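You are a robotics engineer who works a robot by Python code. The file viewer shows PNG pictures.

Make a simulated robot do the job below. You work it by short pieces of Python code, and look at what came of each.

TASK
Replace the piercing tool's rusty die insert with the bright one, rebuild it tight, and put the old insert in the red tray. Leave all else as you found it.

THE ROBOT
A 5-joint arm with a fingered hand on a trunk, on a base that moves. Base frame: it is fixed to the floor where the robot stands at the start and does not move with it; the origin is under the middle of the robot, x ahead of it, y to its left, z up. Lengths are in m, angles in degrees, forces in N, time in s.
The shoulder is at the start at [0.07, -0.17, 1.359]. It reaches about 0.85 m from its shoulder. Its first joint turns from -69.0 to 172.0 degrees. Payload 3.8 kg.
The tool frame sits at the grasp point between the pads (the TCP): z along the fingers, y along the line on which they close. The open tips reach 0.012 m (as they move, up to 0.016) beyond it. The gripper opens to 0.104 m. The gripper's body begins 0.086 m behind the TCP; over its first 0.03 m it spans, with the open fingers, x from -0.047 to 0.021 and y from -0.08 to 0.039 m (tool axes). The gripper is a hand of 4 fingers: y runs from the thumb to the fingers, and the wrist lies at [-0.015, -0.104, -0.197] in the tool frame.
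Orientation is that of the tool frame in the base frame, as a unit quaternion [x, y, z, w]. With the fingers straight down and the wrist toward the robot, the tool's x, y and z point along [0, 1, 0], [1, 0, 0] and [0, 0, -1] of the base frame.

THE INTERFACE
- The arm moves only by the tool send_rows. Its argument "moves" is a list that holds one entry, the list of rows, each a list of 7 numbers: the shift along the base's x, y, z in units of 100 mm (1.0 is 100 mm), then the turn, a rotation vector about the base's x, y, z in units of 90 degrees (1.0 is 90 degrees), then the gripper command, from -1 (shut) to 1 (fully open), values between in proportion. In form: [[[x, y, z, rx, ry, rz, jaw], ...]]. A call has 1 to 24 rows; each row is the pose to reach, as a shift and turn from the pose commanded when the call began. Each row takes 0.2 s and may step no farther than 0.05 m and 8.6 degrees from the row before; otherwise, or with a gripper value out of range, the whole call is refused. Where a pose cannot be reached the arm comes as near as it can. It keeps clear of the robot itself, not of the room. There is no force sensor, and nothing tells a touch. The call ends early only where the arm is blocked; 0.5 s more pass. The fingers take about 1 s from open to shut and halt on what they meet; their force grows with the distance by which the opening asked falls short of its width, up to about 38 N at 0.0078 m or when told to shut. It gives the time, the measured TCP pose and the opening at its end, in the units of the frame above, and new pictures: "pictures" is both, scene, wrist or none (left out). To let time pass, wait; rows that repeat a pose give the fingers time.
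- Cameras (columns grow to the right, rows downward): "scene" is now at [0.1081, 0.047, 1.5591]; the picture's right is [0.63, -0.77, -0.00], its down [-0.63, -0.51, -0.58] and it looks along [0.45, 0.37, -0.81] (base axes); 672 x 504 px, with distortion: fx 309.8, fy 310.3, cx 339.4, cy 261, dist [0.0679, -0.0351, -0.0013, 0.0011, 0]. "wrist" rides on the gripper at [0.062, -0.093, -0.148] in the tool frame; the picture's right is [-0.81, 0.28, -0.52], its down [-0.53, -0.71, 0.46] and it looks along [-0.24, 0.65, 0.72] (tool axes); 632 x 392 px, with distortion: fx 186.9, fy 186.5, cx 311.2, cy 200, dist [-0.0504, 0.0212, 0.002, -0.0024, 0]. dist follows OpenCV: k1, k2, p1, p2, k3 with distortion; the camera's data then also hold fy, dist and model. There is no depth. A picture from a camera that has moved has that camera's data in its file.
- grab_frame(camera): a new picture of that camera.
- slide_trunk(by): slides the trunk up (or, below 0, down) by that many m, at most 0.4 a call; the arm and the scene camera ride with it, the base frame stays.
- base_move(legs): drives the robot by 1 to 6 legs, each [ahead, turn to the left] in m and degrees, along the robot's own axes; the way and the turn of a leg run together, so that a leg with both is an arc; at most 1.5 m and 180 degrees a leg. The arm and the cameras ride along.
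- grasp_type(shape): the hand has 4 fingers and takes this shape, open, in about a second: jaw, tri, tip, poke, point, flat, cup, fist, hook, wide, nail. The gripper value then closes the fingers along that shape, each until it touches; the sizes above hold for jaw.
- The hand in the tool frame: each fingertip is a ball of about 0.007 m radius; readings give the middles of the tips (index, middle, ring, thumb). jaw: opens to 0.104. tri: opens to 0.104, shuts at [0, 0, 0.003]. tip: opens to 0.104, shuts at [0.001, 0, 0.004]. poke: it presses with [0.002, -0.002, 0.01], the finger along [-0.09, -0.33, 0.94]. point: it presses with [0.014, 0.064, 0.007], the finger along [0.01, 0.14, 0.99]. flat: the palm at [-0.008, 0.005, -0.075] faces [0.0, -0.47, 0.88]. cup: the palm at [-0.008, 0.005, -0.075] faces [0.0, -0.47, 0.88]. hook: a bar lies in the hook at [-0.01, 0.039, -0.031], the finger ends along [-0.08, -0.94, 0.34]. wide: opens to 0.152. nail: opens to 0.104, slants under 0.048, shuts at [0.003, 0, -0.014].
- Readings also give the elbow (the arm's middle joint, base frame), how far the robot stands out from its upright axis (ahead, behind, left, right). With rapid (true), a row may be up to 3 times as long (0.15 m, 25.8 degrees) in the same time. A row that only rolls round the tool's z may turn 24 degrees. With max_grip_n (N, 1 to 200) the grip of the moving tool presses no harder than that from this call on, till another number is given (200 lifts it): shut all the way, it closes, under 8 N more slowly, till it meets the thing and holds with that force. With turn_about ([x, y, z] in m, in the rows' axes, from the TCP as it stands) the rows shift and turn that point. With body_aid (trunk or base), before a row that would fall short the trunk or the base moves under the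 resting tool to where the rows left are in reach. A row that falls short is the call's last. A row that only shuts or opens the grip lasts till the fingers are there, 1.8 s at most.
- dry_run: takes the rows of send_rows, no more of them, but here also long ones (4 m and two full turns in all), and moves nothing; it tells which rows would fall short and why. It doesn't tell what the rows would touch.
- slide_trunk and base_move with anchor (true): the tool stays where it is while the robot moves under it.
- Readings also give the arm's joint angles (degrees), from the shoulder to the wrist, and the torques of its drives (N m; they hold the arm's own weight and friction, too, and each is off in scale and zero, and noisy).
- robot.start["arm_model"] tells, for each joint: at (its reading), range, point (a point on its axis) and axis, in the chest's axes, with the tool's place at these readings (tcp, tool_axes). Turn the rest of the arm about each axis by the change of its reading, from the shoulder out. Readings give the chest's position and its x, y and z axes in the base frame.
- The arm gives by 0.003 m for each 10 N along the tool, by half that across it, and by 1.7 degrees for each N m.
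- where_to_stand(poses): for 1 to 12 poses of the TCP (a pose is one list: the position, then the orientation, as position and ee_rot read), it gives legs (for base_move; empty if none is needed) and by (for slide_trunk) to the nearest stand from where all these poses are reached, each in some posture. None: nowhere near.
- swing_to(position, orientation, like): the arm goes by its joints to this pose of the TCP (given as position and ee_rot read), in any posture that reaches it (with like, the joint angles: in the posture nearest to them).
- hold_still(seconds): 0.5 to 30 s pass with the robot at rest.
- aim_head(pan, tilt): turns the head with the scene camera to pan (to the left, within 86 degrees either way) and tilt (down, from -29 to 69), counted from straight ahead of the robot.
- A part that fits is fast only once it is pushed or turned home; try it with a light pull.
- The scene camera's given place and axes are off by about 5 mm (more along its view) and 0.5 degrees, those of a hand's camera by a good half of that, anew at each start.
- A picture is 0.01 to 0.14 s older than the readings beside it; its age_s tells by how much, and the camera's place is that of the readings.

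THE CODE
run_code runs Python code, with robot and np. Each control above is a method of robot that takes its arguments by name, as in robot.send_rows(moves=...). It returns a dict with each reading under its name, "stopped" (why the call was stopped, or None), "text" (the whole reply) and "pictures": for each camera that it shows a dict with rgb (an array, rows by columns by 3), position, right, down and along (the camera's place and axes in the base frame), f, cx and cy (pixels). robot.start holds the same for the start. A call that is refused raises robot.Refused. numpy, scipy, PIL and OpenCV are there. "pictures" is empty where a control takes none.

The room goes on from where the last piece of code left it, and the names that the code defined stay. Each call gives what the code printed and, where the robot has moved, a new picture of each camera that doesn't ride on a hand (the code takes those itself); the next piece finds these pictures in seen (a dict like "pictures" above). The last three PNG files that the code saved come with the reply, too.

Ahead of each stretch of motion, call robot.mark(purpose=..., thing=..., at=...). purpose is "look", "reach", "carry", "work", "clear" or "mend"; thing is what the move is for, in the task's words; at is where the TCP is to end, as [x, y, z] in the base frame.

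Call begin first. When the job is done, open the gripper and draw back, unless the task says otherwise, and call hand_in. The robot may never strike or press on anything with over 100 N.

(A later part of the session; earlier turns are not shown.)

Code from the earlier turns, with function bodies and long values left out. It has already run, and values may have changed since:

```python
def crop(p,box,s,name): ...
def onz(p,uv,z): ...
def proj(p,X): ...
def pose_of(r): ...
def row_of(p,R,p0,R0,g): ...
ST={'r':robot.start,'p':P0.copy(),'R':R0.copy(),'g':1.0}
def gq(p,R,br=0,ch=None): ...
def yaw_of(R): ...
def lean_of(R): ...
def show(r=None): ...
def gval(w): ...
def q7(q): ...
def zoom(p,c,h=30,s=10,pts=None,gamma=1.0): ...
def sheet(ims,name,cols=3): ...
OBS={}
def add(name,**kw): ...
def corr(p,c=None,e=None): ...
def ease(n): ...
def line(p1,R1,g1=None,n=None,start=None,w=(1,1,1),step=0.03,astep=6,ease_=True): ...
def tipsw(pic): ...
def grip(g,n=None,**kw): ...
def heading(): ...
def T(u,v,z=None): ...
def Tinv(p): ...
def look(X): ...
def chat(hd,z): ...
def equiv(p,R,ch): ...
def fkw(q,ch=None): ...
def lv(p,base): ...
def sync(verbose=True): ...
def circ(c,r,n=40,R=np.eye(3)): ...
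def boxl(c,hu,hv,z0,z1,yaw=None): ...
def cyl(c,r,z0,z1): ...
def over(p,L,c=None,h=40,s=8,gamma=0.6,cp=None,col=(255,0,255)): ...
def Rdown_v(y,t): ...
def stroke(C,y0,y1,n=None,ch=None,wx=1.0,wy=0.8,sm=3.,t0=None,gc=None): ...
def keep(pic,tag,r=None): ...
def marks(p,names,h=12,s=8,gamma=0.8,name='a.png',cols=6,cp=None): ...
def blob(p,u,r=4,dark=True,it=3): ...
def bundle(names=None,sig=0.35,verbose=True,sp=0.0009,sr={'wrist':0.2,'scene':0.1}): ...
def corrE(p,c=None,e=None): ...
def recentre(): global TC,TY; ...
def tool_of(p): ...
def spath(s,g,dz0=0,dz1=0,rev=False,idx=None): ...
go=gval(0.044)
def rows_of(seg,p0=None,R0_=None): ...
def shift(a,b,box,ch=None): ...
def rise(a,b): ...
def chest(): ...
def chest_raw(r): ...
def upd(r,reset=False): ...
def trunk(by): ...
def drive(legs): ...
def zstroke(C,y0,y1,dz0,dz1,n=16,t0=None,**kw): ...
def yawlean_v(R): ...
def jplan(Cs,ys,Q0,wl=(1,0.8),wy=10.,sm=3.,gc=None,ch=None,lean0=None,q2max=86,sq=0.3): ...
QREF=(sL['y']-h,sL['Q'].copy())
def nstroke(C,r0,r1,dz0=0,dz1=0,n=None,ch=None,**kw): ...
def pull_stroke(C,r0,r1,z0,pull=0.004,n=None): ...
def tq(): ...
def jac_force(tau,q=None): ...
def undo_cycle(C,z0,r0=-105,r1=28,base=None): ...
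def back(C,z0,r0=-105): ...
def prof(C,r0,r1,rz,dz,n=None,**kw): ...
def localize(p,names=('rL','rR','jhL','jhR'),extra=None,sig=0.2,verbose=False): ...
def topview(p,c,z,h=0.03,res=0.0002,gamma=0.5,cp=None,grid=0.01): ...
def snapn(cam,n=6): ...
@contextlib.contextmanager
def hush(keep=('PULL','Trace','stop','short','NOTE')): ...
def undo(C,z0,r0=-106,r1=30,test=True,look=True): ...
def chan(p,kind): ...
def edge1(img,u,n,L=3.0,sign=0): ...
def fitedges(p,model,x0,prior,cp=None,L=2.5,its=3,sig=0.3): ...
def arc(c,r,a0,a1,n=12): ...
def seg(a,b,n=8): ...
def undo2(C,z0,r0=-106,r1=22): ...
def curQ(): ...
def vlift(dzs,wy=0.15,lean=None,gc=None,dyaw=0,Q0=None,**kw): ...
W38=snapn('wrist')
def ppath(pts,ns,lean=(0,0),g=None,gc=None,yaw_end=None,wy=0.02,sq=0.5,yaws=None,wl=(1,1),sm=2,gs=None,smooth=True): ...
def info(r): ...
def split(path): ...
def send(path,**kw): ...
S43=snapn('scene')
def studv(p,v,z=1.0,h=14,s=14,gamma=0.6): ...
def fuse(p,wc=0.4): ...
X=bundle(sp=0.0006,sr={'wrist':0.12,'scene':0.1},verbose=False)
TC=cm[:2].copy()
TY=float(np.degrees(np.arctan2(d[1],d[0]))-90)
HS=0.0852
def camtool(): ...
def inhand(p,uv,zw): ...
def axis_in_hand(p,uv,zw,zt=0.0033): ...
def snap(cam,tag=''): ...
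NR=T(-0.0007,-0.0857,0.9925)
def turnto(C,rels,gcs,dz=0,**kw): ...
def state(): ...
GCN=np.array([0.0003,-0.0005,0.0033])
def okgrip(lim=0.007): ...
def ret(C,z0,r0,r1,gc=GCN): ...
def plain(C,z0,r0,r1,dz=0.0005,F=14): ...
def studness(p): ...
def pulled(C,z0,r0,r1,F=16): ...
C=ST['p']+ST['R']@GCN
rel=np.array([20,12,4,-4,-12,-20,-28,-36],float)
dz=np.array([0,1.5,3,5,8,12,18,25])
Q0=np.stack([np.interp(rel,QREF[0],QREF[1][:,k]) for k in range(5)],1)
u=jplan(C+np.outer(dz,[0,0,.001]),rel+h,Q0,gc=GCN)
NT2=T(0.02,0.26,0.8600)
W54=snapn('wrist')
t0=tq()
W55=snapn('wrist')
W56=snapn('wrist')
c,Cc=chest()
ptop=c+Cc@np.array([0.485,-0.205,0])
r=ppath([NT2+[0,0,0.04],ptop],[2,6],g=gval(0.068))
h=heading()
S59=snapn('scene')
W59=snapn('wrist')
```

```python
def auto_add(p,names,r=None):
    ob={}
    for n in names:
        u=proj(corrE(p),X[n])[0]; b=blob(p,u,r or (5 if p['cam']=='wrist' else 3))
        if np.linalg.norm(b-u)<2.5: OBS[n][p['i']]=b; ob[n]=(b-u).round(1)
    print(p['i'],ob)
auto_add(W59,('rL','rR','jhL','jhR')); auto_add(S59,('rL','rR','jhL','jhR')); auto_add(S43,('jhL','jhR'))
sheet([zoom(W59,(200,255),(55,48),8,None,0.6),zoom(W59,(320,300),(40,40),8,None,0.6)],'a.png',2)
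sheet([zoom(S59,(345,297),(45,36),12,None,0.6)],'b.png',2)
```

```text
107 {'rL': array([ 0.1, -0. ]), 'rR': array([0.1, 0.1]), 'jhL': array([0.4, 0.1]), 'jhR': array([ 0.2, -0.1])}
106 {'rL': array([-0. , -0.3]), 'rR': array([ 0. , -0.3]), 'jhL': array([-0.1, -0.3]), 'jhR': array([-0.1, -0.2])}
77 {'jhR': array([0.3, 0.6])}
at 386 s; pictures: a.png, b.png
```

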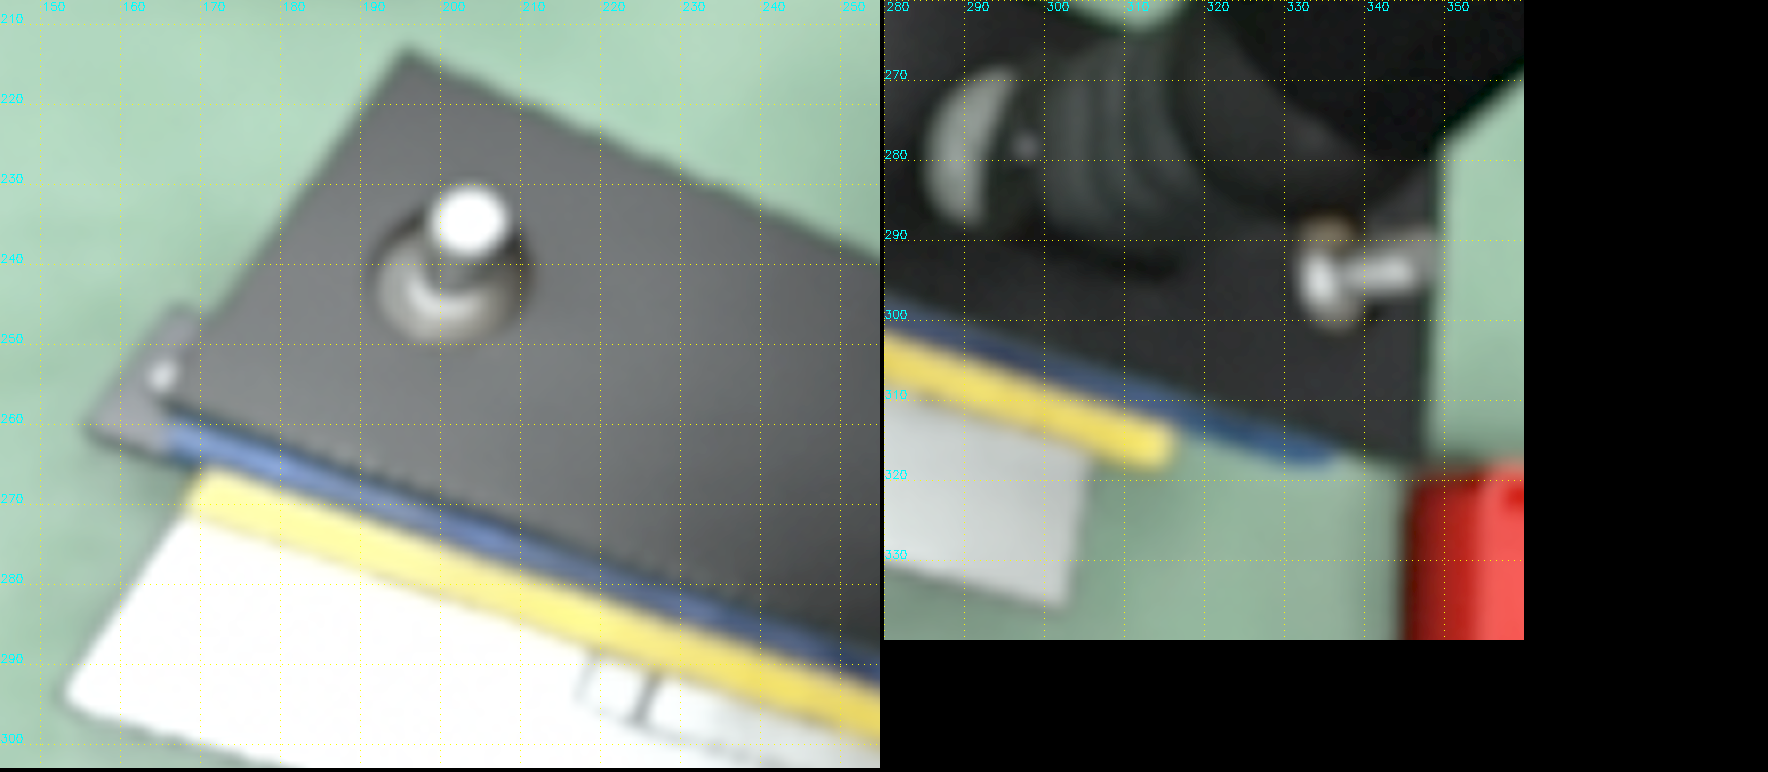

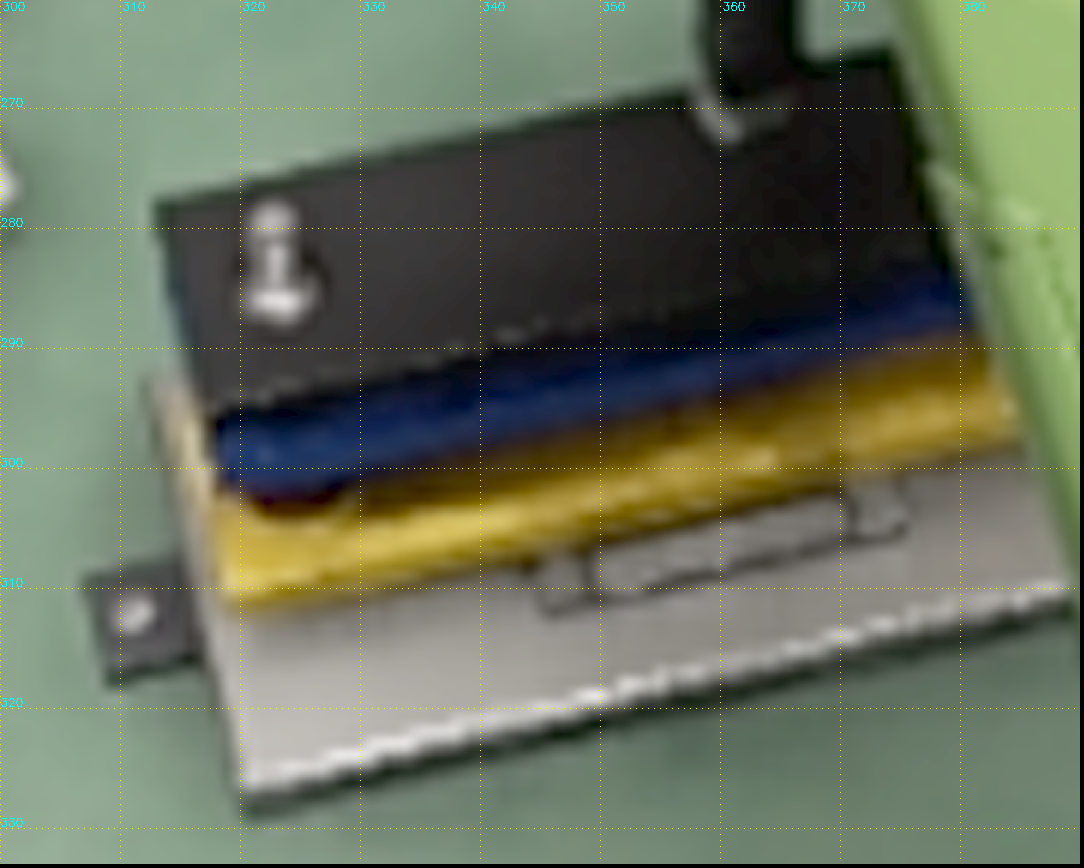

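```python
OBS['jhR'].pop(77,None)
add('sL',W59=(203.7,234.3),S59=(322.7,279.4)); add('kBL',W59=(195.8,212.3),S59=(312.7,277.7)); add('bFL',W59=(152.5,294.2),S59=(319.9,327.2)); add('bFR',W59=(302.7,335.8))
add('kFR',W59=(347.8,318.3),W38=None or (390.5,358.5)) if False else None
X=bundle(sp=0.0007,sr={'wrist':0.12,'scene':0.1},verbose=False)
cm=(X['sL']+X['sR'])/2; d=X['sL']-X['sR']; print(cm[:2]-TC,np.degrees(np.arctan2(d[1],d[0]))-90,np.linalg.norm(d))
for k in ('sL','sR','kBL','kBR','bFL','bFR','bBL','bBR','rL','rR','j1','j4','stFR'): print(k,Tinv(X[k]))
L=boxl(TC,.0235,.1045,.972,.984)+boxl(TC,.0235,.1045,.946,.958)+boxl(TC,.0235,.1045,.890,.902)+boxl(TC,.049,.11,.854,.872)+cyl(T(0,HS),.004,.986,1.002)+cyl(T(0,-HS),.004,.986,1.002)
sheet([over(W59,L,(255,275),(105,68),6,0.6,cp=corrE(W59))],'a.png'); sheet([over(S59,L,(345,297),(45,36),12,0.6,cp=corrE(S59))],'b.png')
sheet([over(W38,L,(310,300),(95,75),6,0.6,cp=corrE(W38))],'c.png')
```

```text
scene [-1.2  1.7 -2.6] [ 0.    0.31 -0.06] sd [1.6 2.  1.8] [0.13 0.11 0.09]
wrist [-0.1 -1.9 -1.5] [-0.03  0.    0.22] sd [1.1 0.9 1.5] [0.1  0.08 0.08]
rms 0.17137390156627905 max 1.1209359785499942
[ 0. -0.] 15.467828116823654 0.1706900739722986
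sL [0.0001 0.0853 1.0025]
sR [-0.     -0.0854  1.0011]
kBL [0.0241 0.1044 0.9834]
kBR [ 0.0229 -0.1041  0.9823]
bFL [-0.0489  0.1097  0.8714]
bFR [-0.0486 -0.1094  0.8714]
bBL [0.0485 0.1092 0.8706]
bBR [ 0.0484 -0.1084  0.871 ]
rL [0.1997 0.185  0.8914]
rR [0.1996 0.1451 0.8914]
j1 [0.1238 0.1903 0.8738]
j4 [0.0877 0.1802 0.8738]
stFR [0.1691 0.1202 0.8581]
at 386 s; pictures: a.png, b.png, c.png
```

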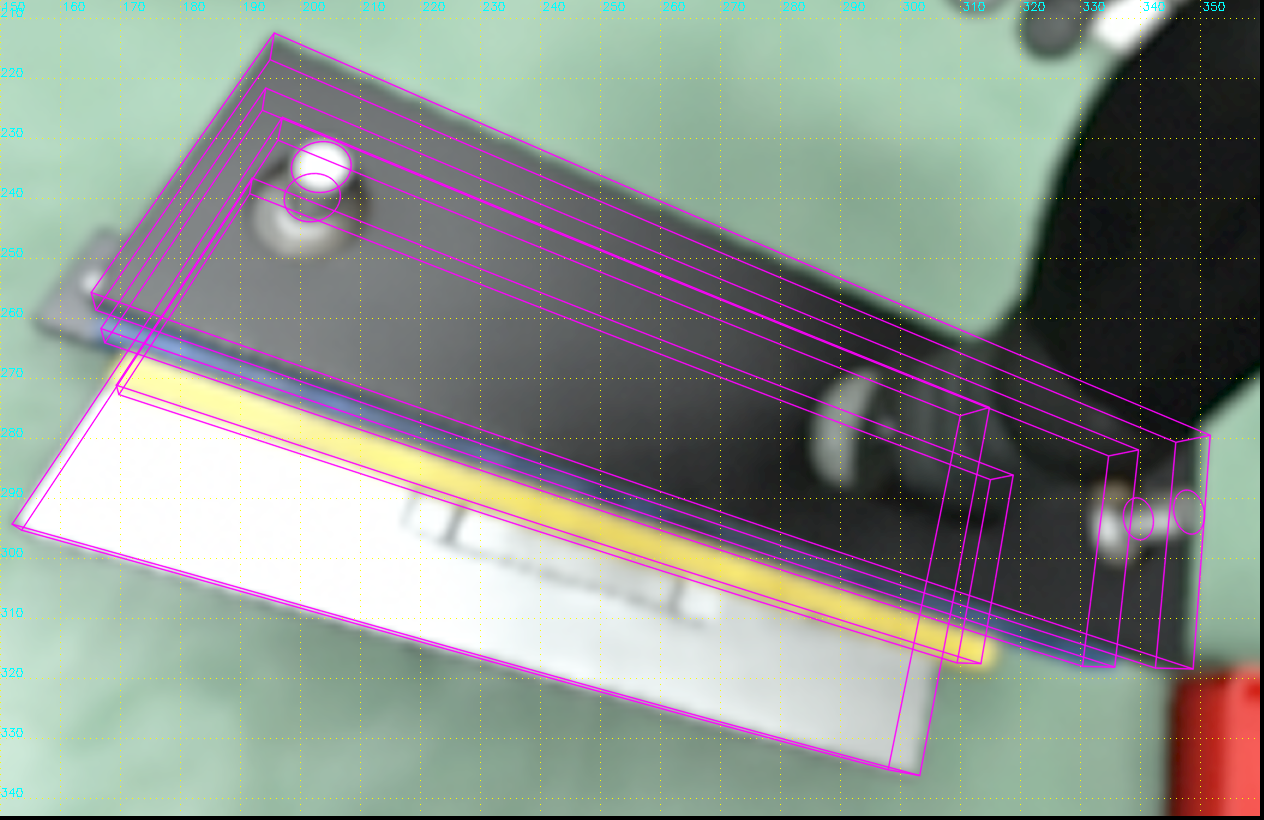

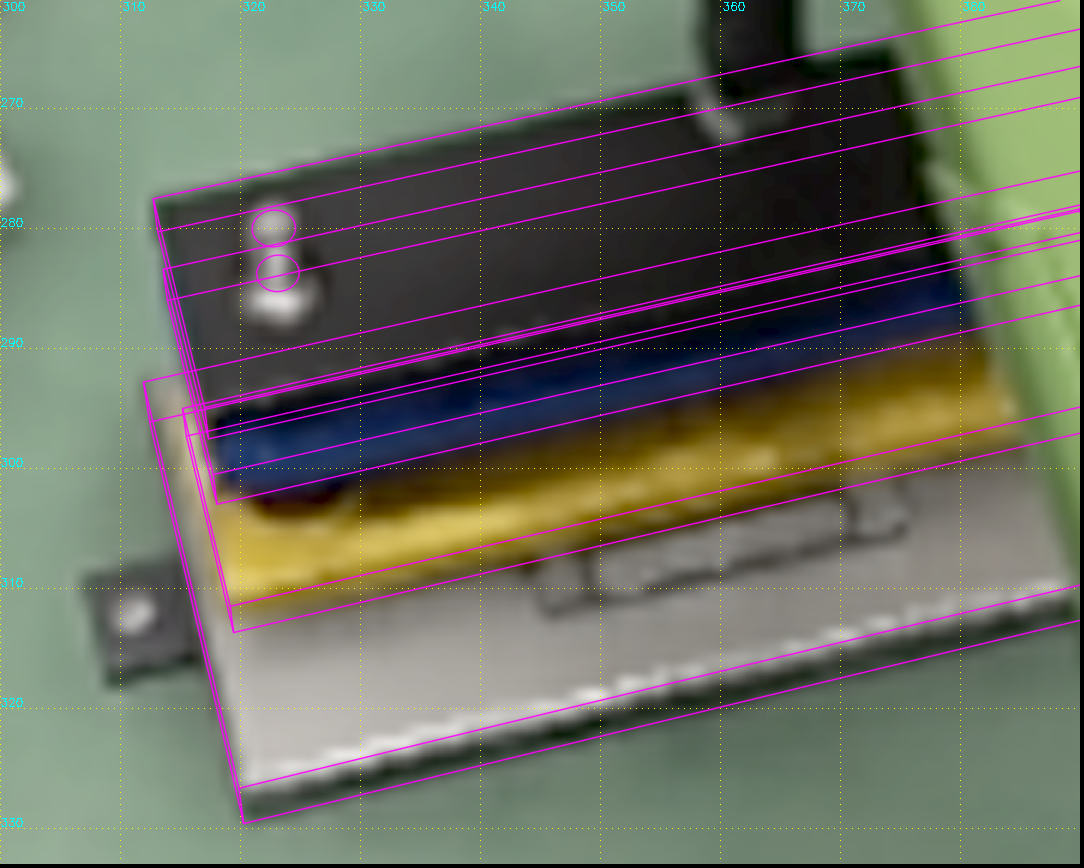

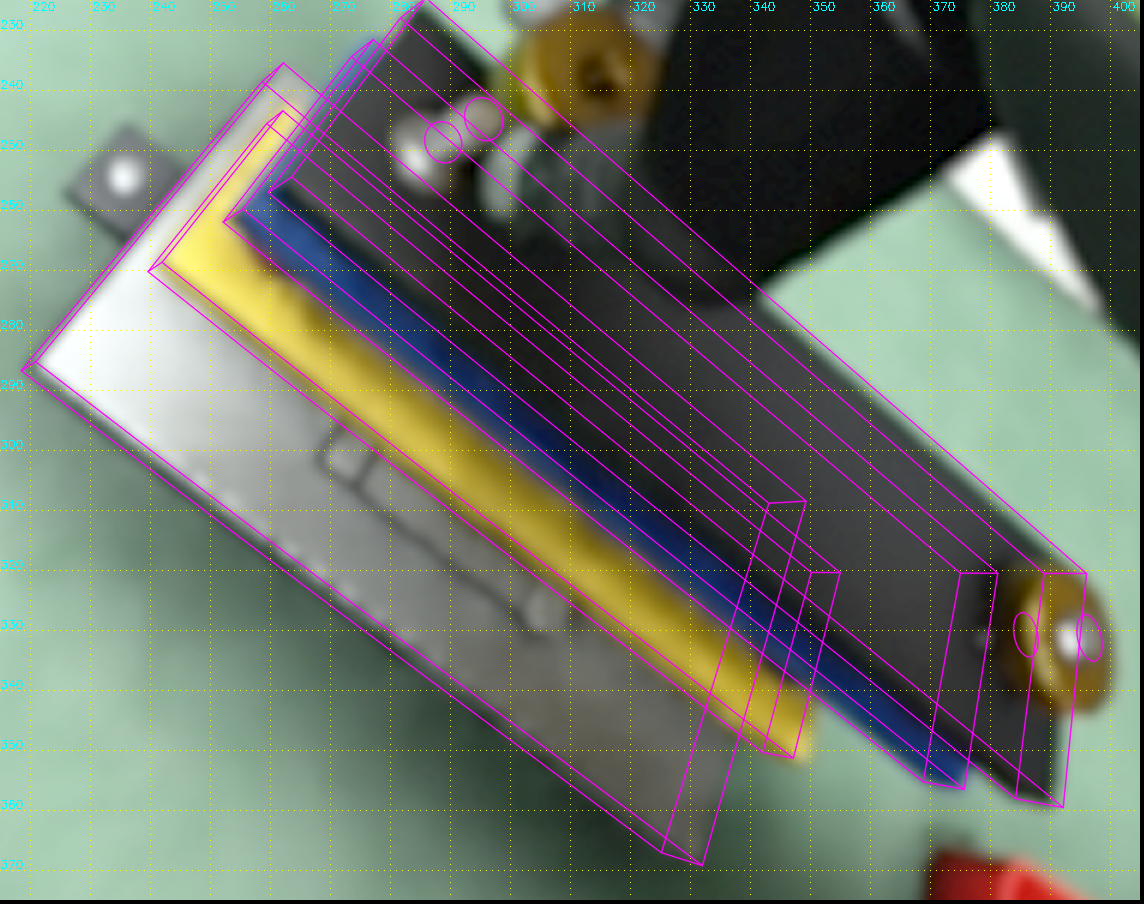

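```python
GCP=np.array([0,-0.001,0.0033])
def fpath(pts,ns,yaw=None,g=None,gc=None,lx=0,gs=None,yaws=None):
    """grip centre through pts with the yaw given; the lean about the pinch axis takes up the rest"""
    gc=GCP if gc is None else np.array(gc); g=ST['g'] if g is None else g; y0=yaw_of(ST['R']); yaw=y0 if yaw is None else yaw
    P=[ST['p']+ST['R']@gc];Y=[y0]; l0=lean_of(ST['R'])[0]
    for j,(p,n) in enumerate(zip(pts,ns)):
        a=P[-1]; P+=[a+(np.array(p)-a)*k/n for k in range(1,n+1)]
        ya=Y[-1]; yb=yaw if yaws is None else yaws[j]; Y+=[ya+(yb-ya)*k/n for k in range(1,n+1)]
    P=np.array(P)[1:];Y=np.array(Y)[1:]; n=len(P); Q=gq(ST['p'],ST['R'])[1]; out=[]; Qs=[];ts=[]
    for i in range(n):
        li=l0+(lx-l0)*min(1,(i+1)/ns[0])
        r=jplan(P[i:i+1],Y[i:i+1],Q[None],wl=(10,0.02),lean0=np.array([[li,0]]),gc=gc); Q=r['Q'][0]; assert r['e']<3e-4,(i,r['e'],Q); Qs.append(Q); ts.append(r['t'][0]); Y[i]=r['y'][0]
        out.append((r['P'][0],r['R'][0],float(ST['g']+(g-ST['g'])*(i+1)/n if gs is None else gs[i])))
    print('yaw',(Y-TY).round(1),'lean',np.array(ts)[:,1].round(1),'q',Q.round(0))
    return out
def state():
    r=ST['r'];P,R=pose_of(r); f=np.array(r['fingertips'])*1000
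    print('NOTE at',Tinv(P+R@GCP).round(4),'yaw %.1f'%(yaw_of(R)-TY),'tips',f[0],f[1],f[3],'give',(np.r_[Tinv(P)-Tinv(ST['p'])]*1000).round(1),'tq',tq())
pth=fpath([T(0,0,1.005),T(0,0,0.978)],[3,3],yaw=TY,g=gval(0.064)); send(pth); t0=tq()
W60=snapn('wrist')
grip(-1,25); state(); W61=snapn('wrist'); print(jac_force(tq()-t0))
```

```text
yaw [-3.9 -2.  -0.  -0.  -0.  -0. ] lean [-0.9 -1.8 -2.7 -2.6 -2.5 -2.4] q [  1.   7. 122. -86.   8.]
t 387.3 p [0.4634 0.3406 0.98  ] yaw 15.68 lean [ 0.51 -2.55] err [-1.1  0.4 -1.3] open 0.0634 q [  1.1   6.9 122.  -87.1   7.3] tq [5.74 2.65 6.15 0.76 0.09] chest [-0.0401, 0.3541, 1.3875] hd 21.69 stopped None
t 388.6 p [0.4637 0.3408 0.9801] yaw 15.68 lean [ 0.42 -2.48] err [-0.8  0.6 -1.2] open 0.0429 q [  1.1   6.9 121.9 -87.    7.3] tq [6.21 2.65 6.05 0.84 0.03] chest [-0.0403, 0.3542, 1.3875] hd 21.69 stopped None
[[0.0083, 0.0278, 0.0046], [-0.0093, 0.0279, 0.0042], [-0.0254, -0.0073, -0.0575], [-0.0008, -0.0287, 0.0034]]
NOTE at [-0.0006  0.0008  0.9768] yaw 0.2 tips [ 8.3 27.8  4.6] [-9.3 27.9  4.2] [ -0.8 -28.7   3.4] give [-0.6  0.8 -1.2] tq [6.21 2.65 6.05 0.84 0.03]
[ 0.8417 -0.4089 -0.1355]
at 389 s; pictures: scene
```

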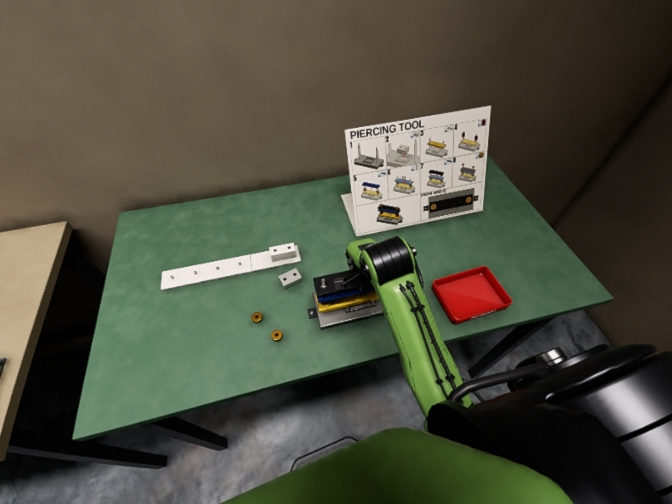

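```python
robot.mark(purpose='carry',thing='black top plate',at=T(0.178,-0.015,0.864).tolist())
t0=(t0+tq())/2
send(fpath([T(0,0,0.990)],[3],yaw=TY)); state(); F=jac_force(tq()-t0); print(F)
W62=snapn('wrist')
if F[2]<12:
    send(fpath([T(0,0,1.018)],[3],yaw=TY)); state(); print(jac_force(tq()-t0))
W63=snapn('wrist'); S63=snapn('scene')
crop(W61,(100,130,420,392),3,'a.png');crop(W63,(100,130,420,392),3,'b.png'); sheet([zoom(S63,(345,287),(45,40),10,None,0.6)],'c.png')
```

```text
yaw [-0. -0. -0.] lean [-2.4 -2.5 -2.5] q [  2.   7. 123. -89.   7.]
t 389.8 p [0.4651 0.3398 0.992 ] yaw 15.52 lean [ 0.46 -2.8 ] err [ 0.6 -0.4 -1.3] open 0.0371 q [  2.2   7.  123.5 -89.6   7.3] tq [10.91  3.53 10.11  1.95  0.14] chest [-0.0399, 0.3554, 1.3871] hd 21.69 stopped None
NOTE at [ 0.0004 -0.0005  0.9887] yaw 0.0 tips [ 8.3 27.8  4.6] [-9.3 27.9  4.2] [ -0.8 -28.7   3.4] give [ 0.5 -0.5 -1.3] tq [10.91  3.53 10.11  1.95  0.14]
[ 0.3701 -0.8925 11.8651]
yaw [-0. -0. -0.] lean [-2.7 -2.8 -2.9] q [  5.   7. 127. -95.   7.]
t 390.8 p [0.4625 0.3396 1.0195] yaw 15.35 lean [ 0.64 -2.94] err [-2.  -0.6 -1.8] open 0.0371 q [  4.7   7.2 127.1 -95.8   7.1] tq [11.08  4.21  8.43  1.75  0.15] chest [-0.0398, 0.3554, 1.3871] hd 21.69 stopped None
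NOTE at [-0.0021 -0.      1.0162] yaw -0.2 tips [ 8.3 27.8  4.6] [-9.3 27.9  4.2] [ -0.8 -28.7   3.4] give [-2.1 -0.  -1.8] tq [11.08  4.21  8.43  1.75  0.15]
[ 2.5634 -1.5627  8.3166]
at 391 s; pictures: scene, a.png, b.png, c.png
```

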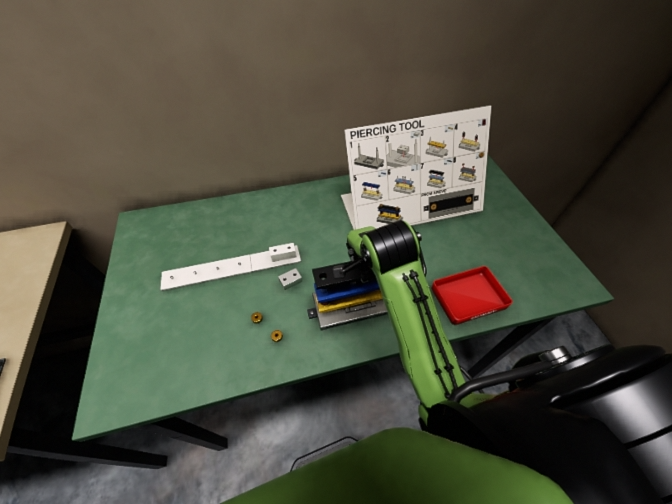

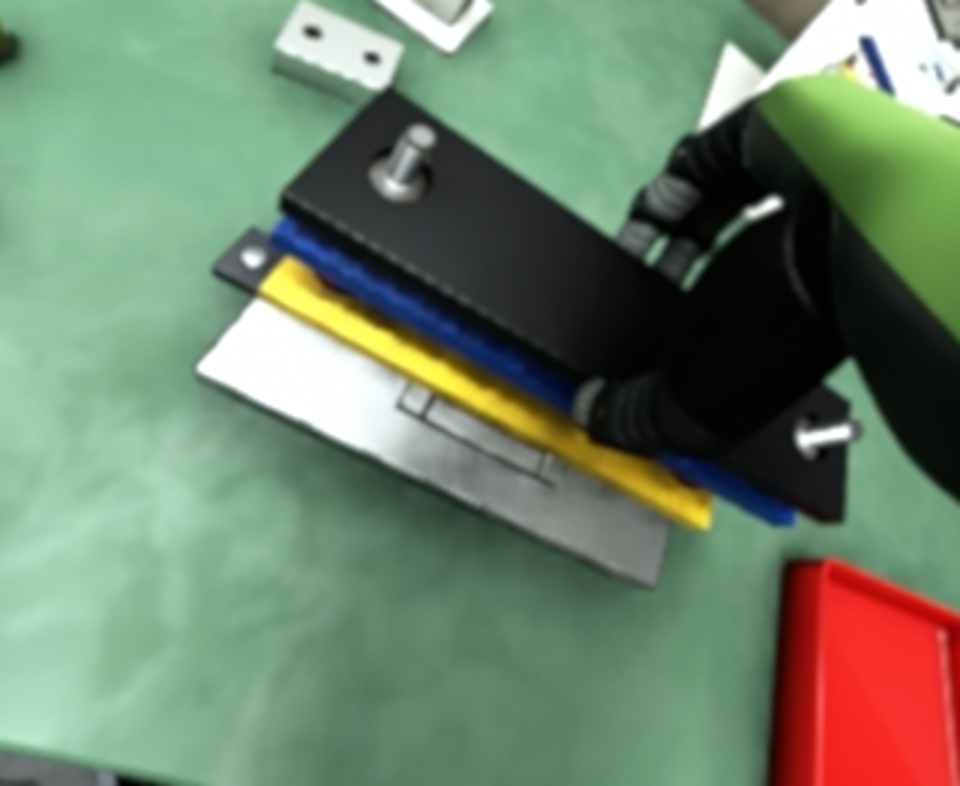

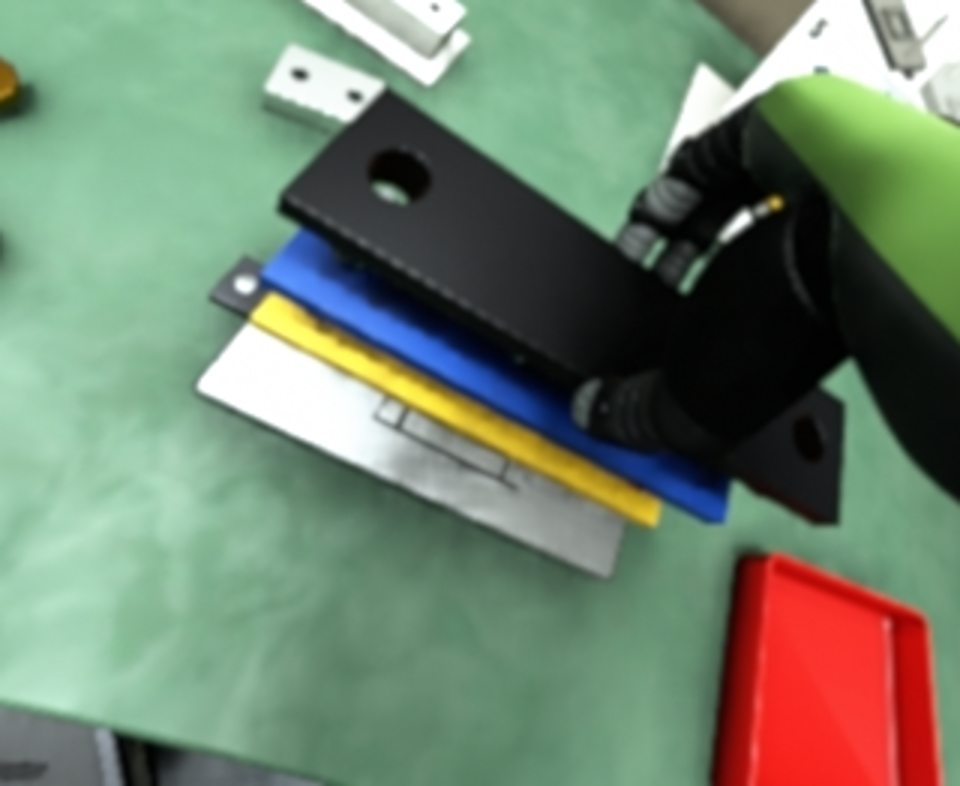

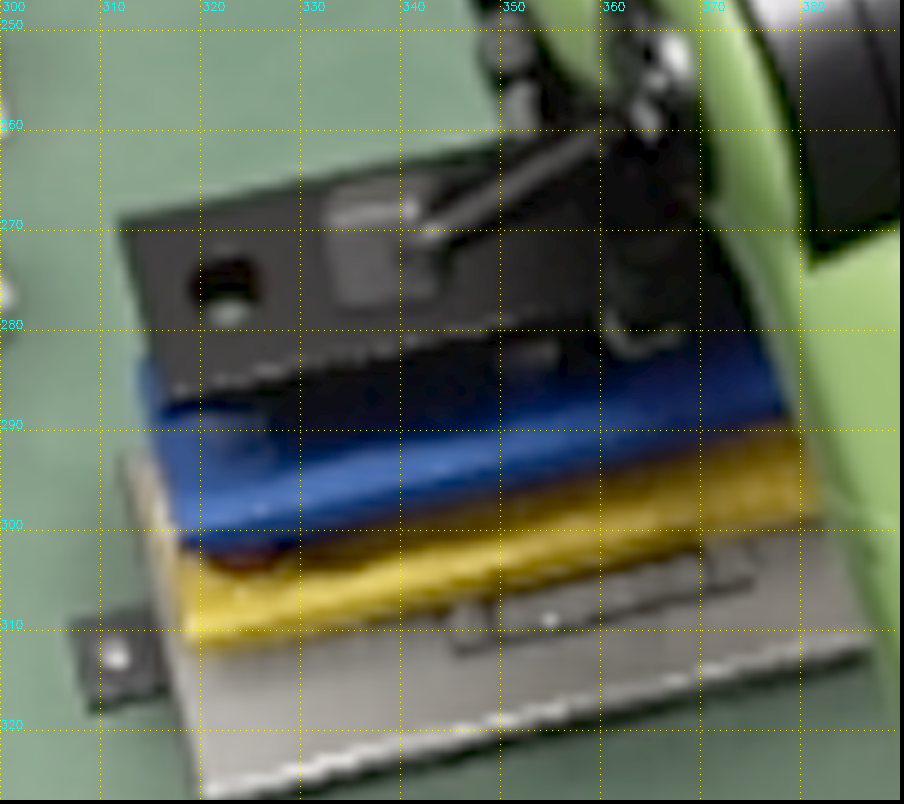

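```python
KB=T(0.175,-0.012,0.8595)
r=ppath([T(0.05,0,1.018),T(0.13,-0.005,0.99),T(0.172,-0.012,0.92),KB+[0,0,0.02],KB+[0,0,0.007]],[2,3,3,2,2],lean=(0,-2.4),gc=GCP); info(r); print(r['Q'][-1])
def corners(C,yaw,hu=.023,hv=.1045):
    a=np.radians(yaw-TY); c=Tinv(C)[:2]; return [(c+[x*np.cos(a)-y*np.sin(a),x*np.sin(a)+y*np.cos(a)]).round(3) for x in (hu,-hu) for y in (hv,-hv)]
print(corners(KB,r['y'][-1]))
print('card BL',Tinv(onz(corr(S59),(357,234.5),0.856)))
```

```text
yaw [-0. -0. -1. -1. -1. -2. -2. -2. -2. -2. -1. -1. -1.] 
lean [2.9 2.9 2.8 2.7 2.7 2.6 2.5 2.5 2.4 2.4 2.4 2.4 2.4] end [ 0.  -2.4] [ 27.   6.  62. -53.   5.] rot 0.4 step 0.028
[ 27.0116   6.3054  62.2347 -52.6863   5.3806]
[array([0.2  , 0.092]), array([ 0.196, -0.117]), array([0.154, 0.093]), array([ 0.15 , -0.116])]
card BL [ 0.2241 -0.066   0.856 ]
at 391 s; pictures: none, as the robot has not moved
```

```python
send(r['path']); t0=tq(); state(); W64=snapn('wrist',3)
r=ppath([KB],[2],lean=(0,-2.4),gc=GCP); send(r['path']); state(); F=jac_force(tq()-t0); print(F)
W65=snapn('wrist',3); crop(W65,(0,0,632,392),2,'a.png')
```

```text
t 393.7 p [0.6367 0.3754 0.8699] yaw 14.53 lean [ 0.31 -2.41] err [0.3 0.  0.1] open 0.0001 q [ 27.4   6.3  61.8 -53.1   5.3] tq [12.32  2.89  6.52  0.61  0.07] chest [-0.0409, 0.3557, 1.3875] hd 21.69 stopped None
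NOTE at [ 0.1753 -0.0121  0.8666] yaw -1.0 tips [8.4 1.4 1.9] [-9.1  3.2  1.9] [0.5 4.8 0.7] give [ 0.3 -0.1  0.1] tq [12.32  2.89  6.52  0.61  0.07]
t 394.5 p [0.6373 0.3765 0.8628] yaw 14.53 lean [ 0.31 -2.41] err [0.9 1.1 0. ] open 0.0001 q [ 27.7   6.3  60.  -51.6   5.2] tq [12.82  3.24  6.36  0.77  0.13] chest [-0.0411, 0.3557, 1.3875] hd 21.69 stopped None
NOTE at [ 0.1762 -0.0112  0.8595] yaw -1.0 tips [ 9.8 -0.4  1.8] [-9.7 -4.1 -1.9] [ 3.   9.9 -3. ] give [1.2 0.8 0. ] tq [12.82  3.24  6.36  0.77  0.13]
[ 1.607   0.2197 -0.9916]
at 394 s; pictures: scene, a.png
```

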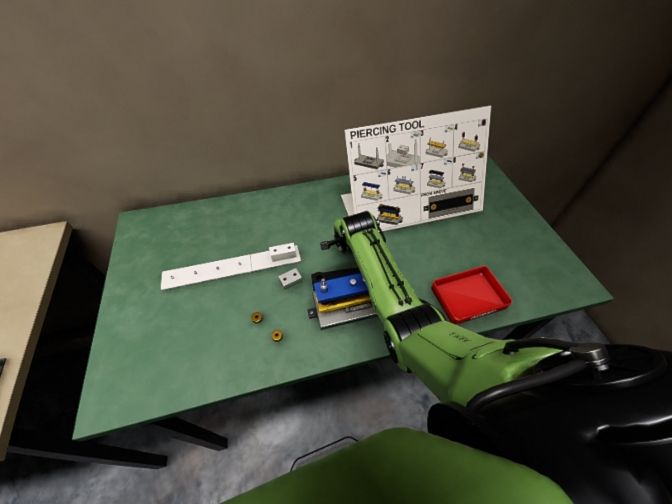

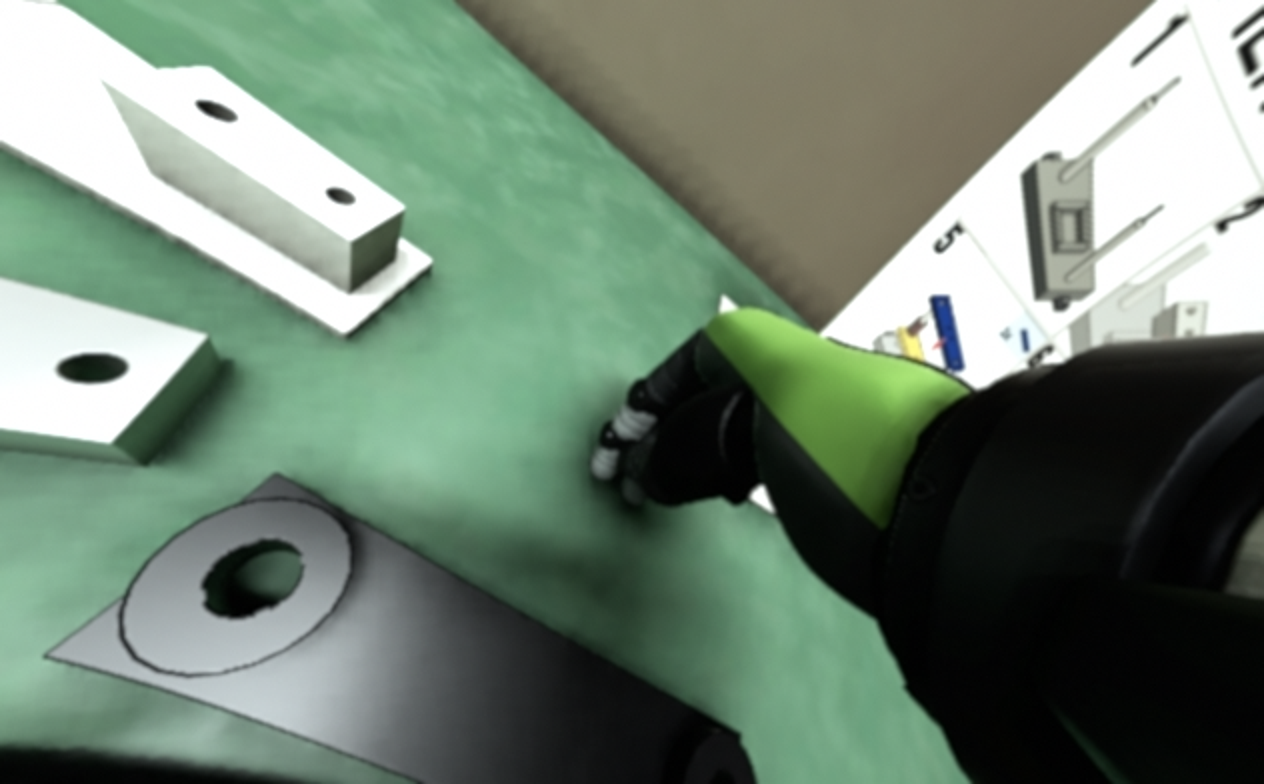

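```python
robot.mark(purpose='mend',thing='black top plate',at=T(0.12,0.0,0.99).tolist())
r=ppath([T(0.175,-0.012,0.90),T(0.13,0.0,0.99)],[2,3],lean=(0,-2.0),gc=GCP,g=gval(0.07)); send(r['path'])
W66=snapn('wrist'); S66=snapn('scene')
crop(W66,(0,0,632,392),2,'a.png'); sheet([zoom(S66,(345,287),(60,45),10,None,0.6)],'b.png')
```

```text
t 396.1 p [0.5885 0.3752 0.9922] yaw 13.89 lean [ 0.4  -1.91] err [-1.3  0.3 -1.1] open 0.0675 q [ 21.9   6.4  95.8 -81.7   6.7] tq [11.33  2.66  5.54  0.63  0.05] chest [-0.0408, 0.3558, 1.3875] hd 21.69 stopped None
at 396 s; pictures: scene, a.png, b.png
```

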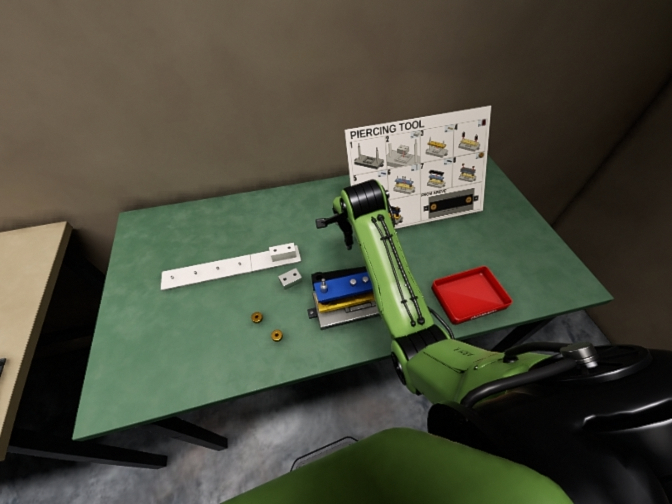

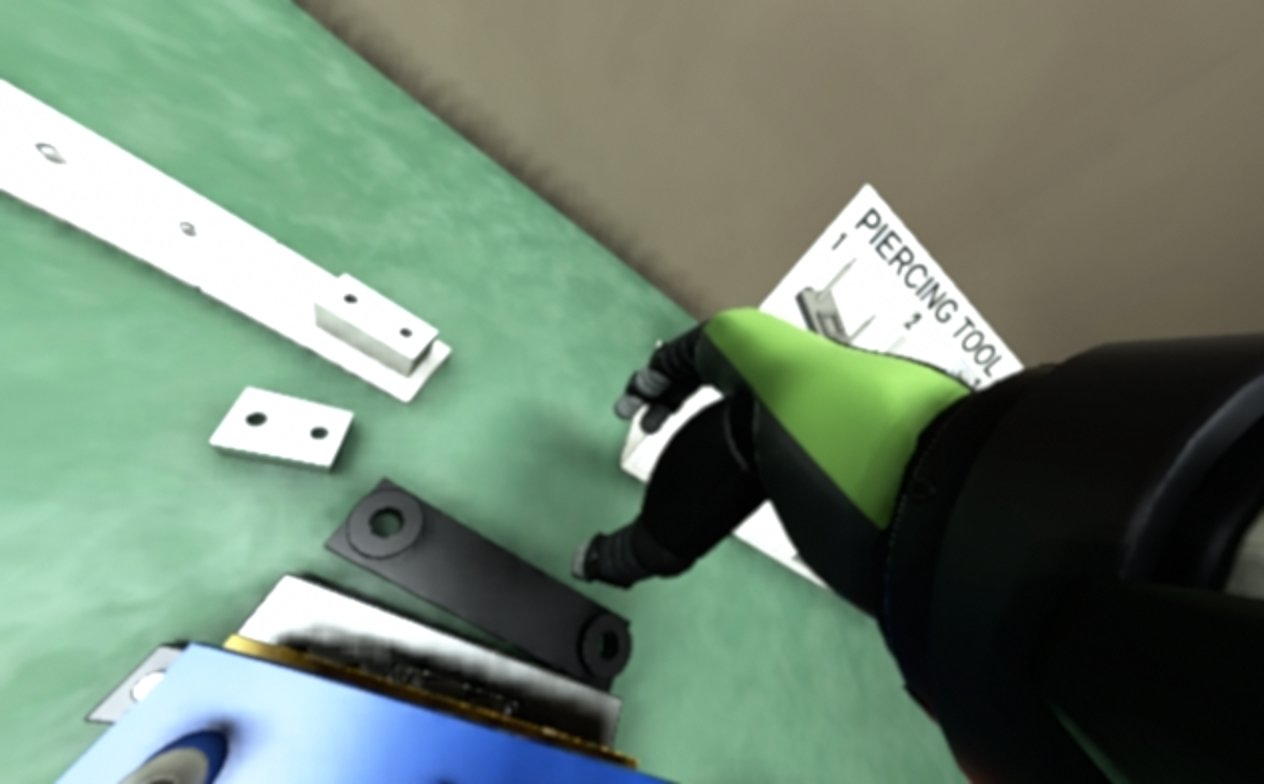

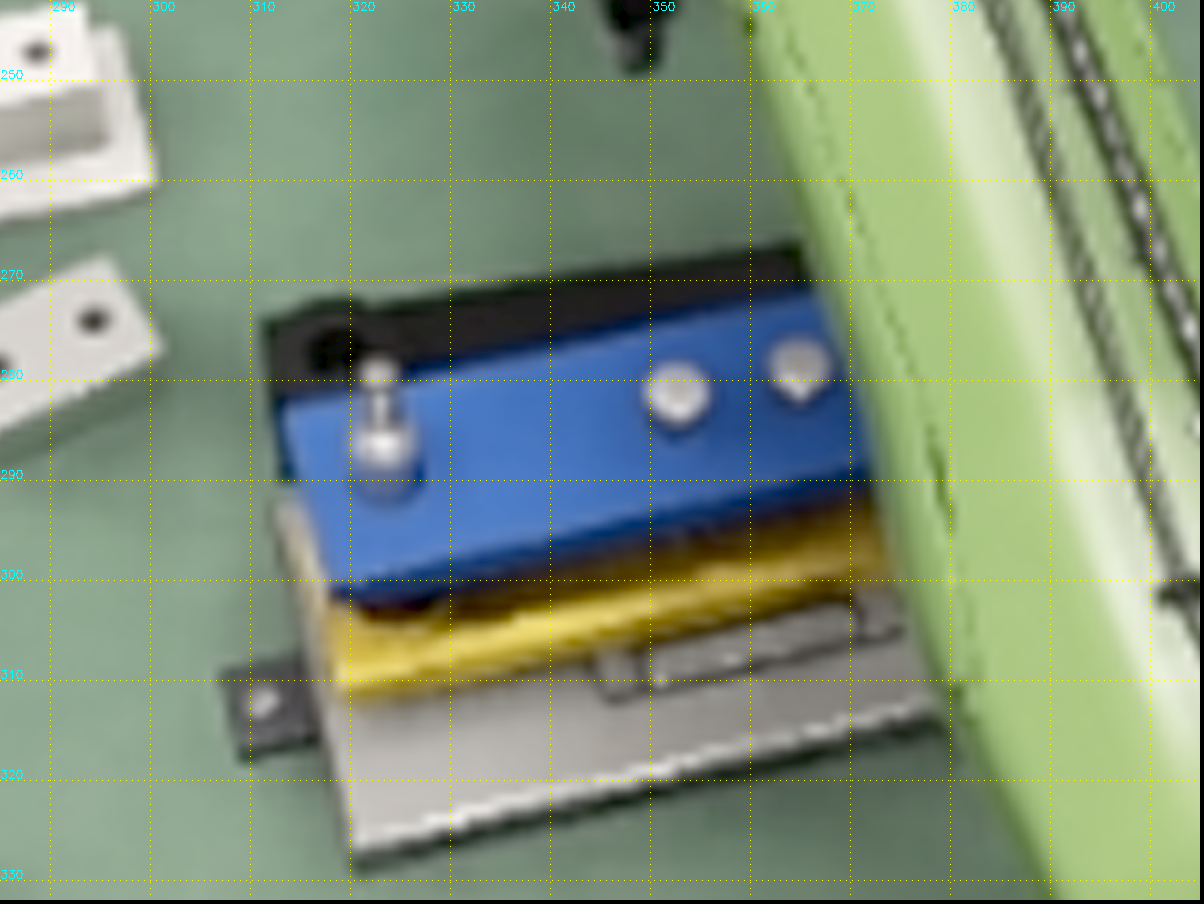

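```python
for p in (W65,W66): localize(p,('rL','rR','jhL','jhR') if p is W66 else ('rL','rR'),verbose=True)
sheet([topview(W66,(0.09,0),0.865,(0.06,0.125),0.00022,0.6,grid=0.02),topview(W65,(0.09,0),0.865,(0.06,0.125),0.00022,0.6,grid=0.02)],'a.png',1)
sheet([zoom(W66,(240,292),(85,62),7,None,0.55)],'b.png'); sheet([zoom(W65,(105,290),(90,60),7,None,0.55)],'c.png')
```

```text
114 ['rL', 'rR'] [1.4 0.3 1.2] [ 0.04  0.01 -0.06] [-0.   0.   0.  -0.1]
115 ['rL', 'rR', 'jhL', 'jhR'] [-0.8 -0.  -0.1] [-0.    0.11 -0.07] [ 0.1  0.1  0.1  0.  -0.1 -0.  -0.  -0.1]
at 396 s; pictures: a.png, b.png, c.png
```

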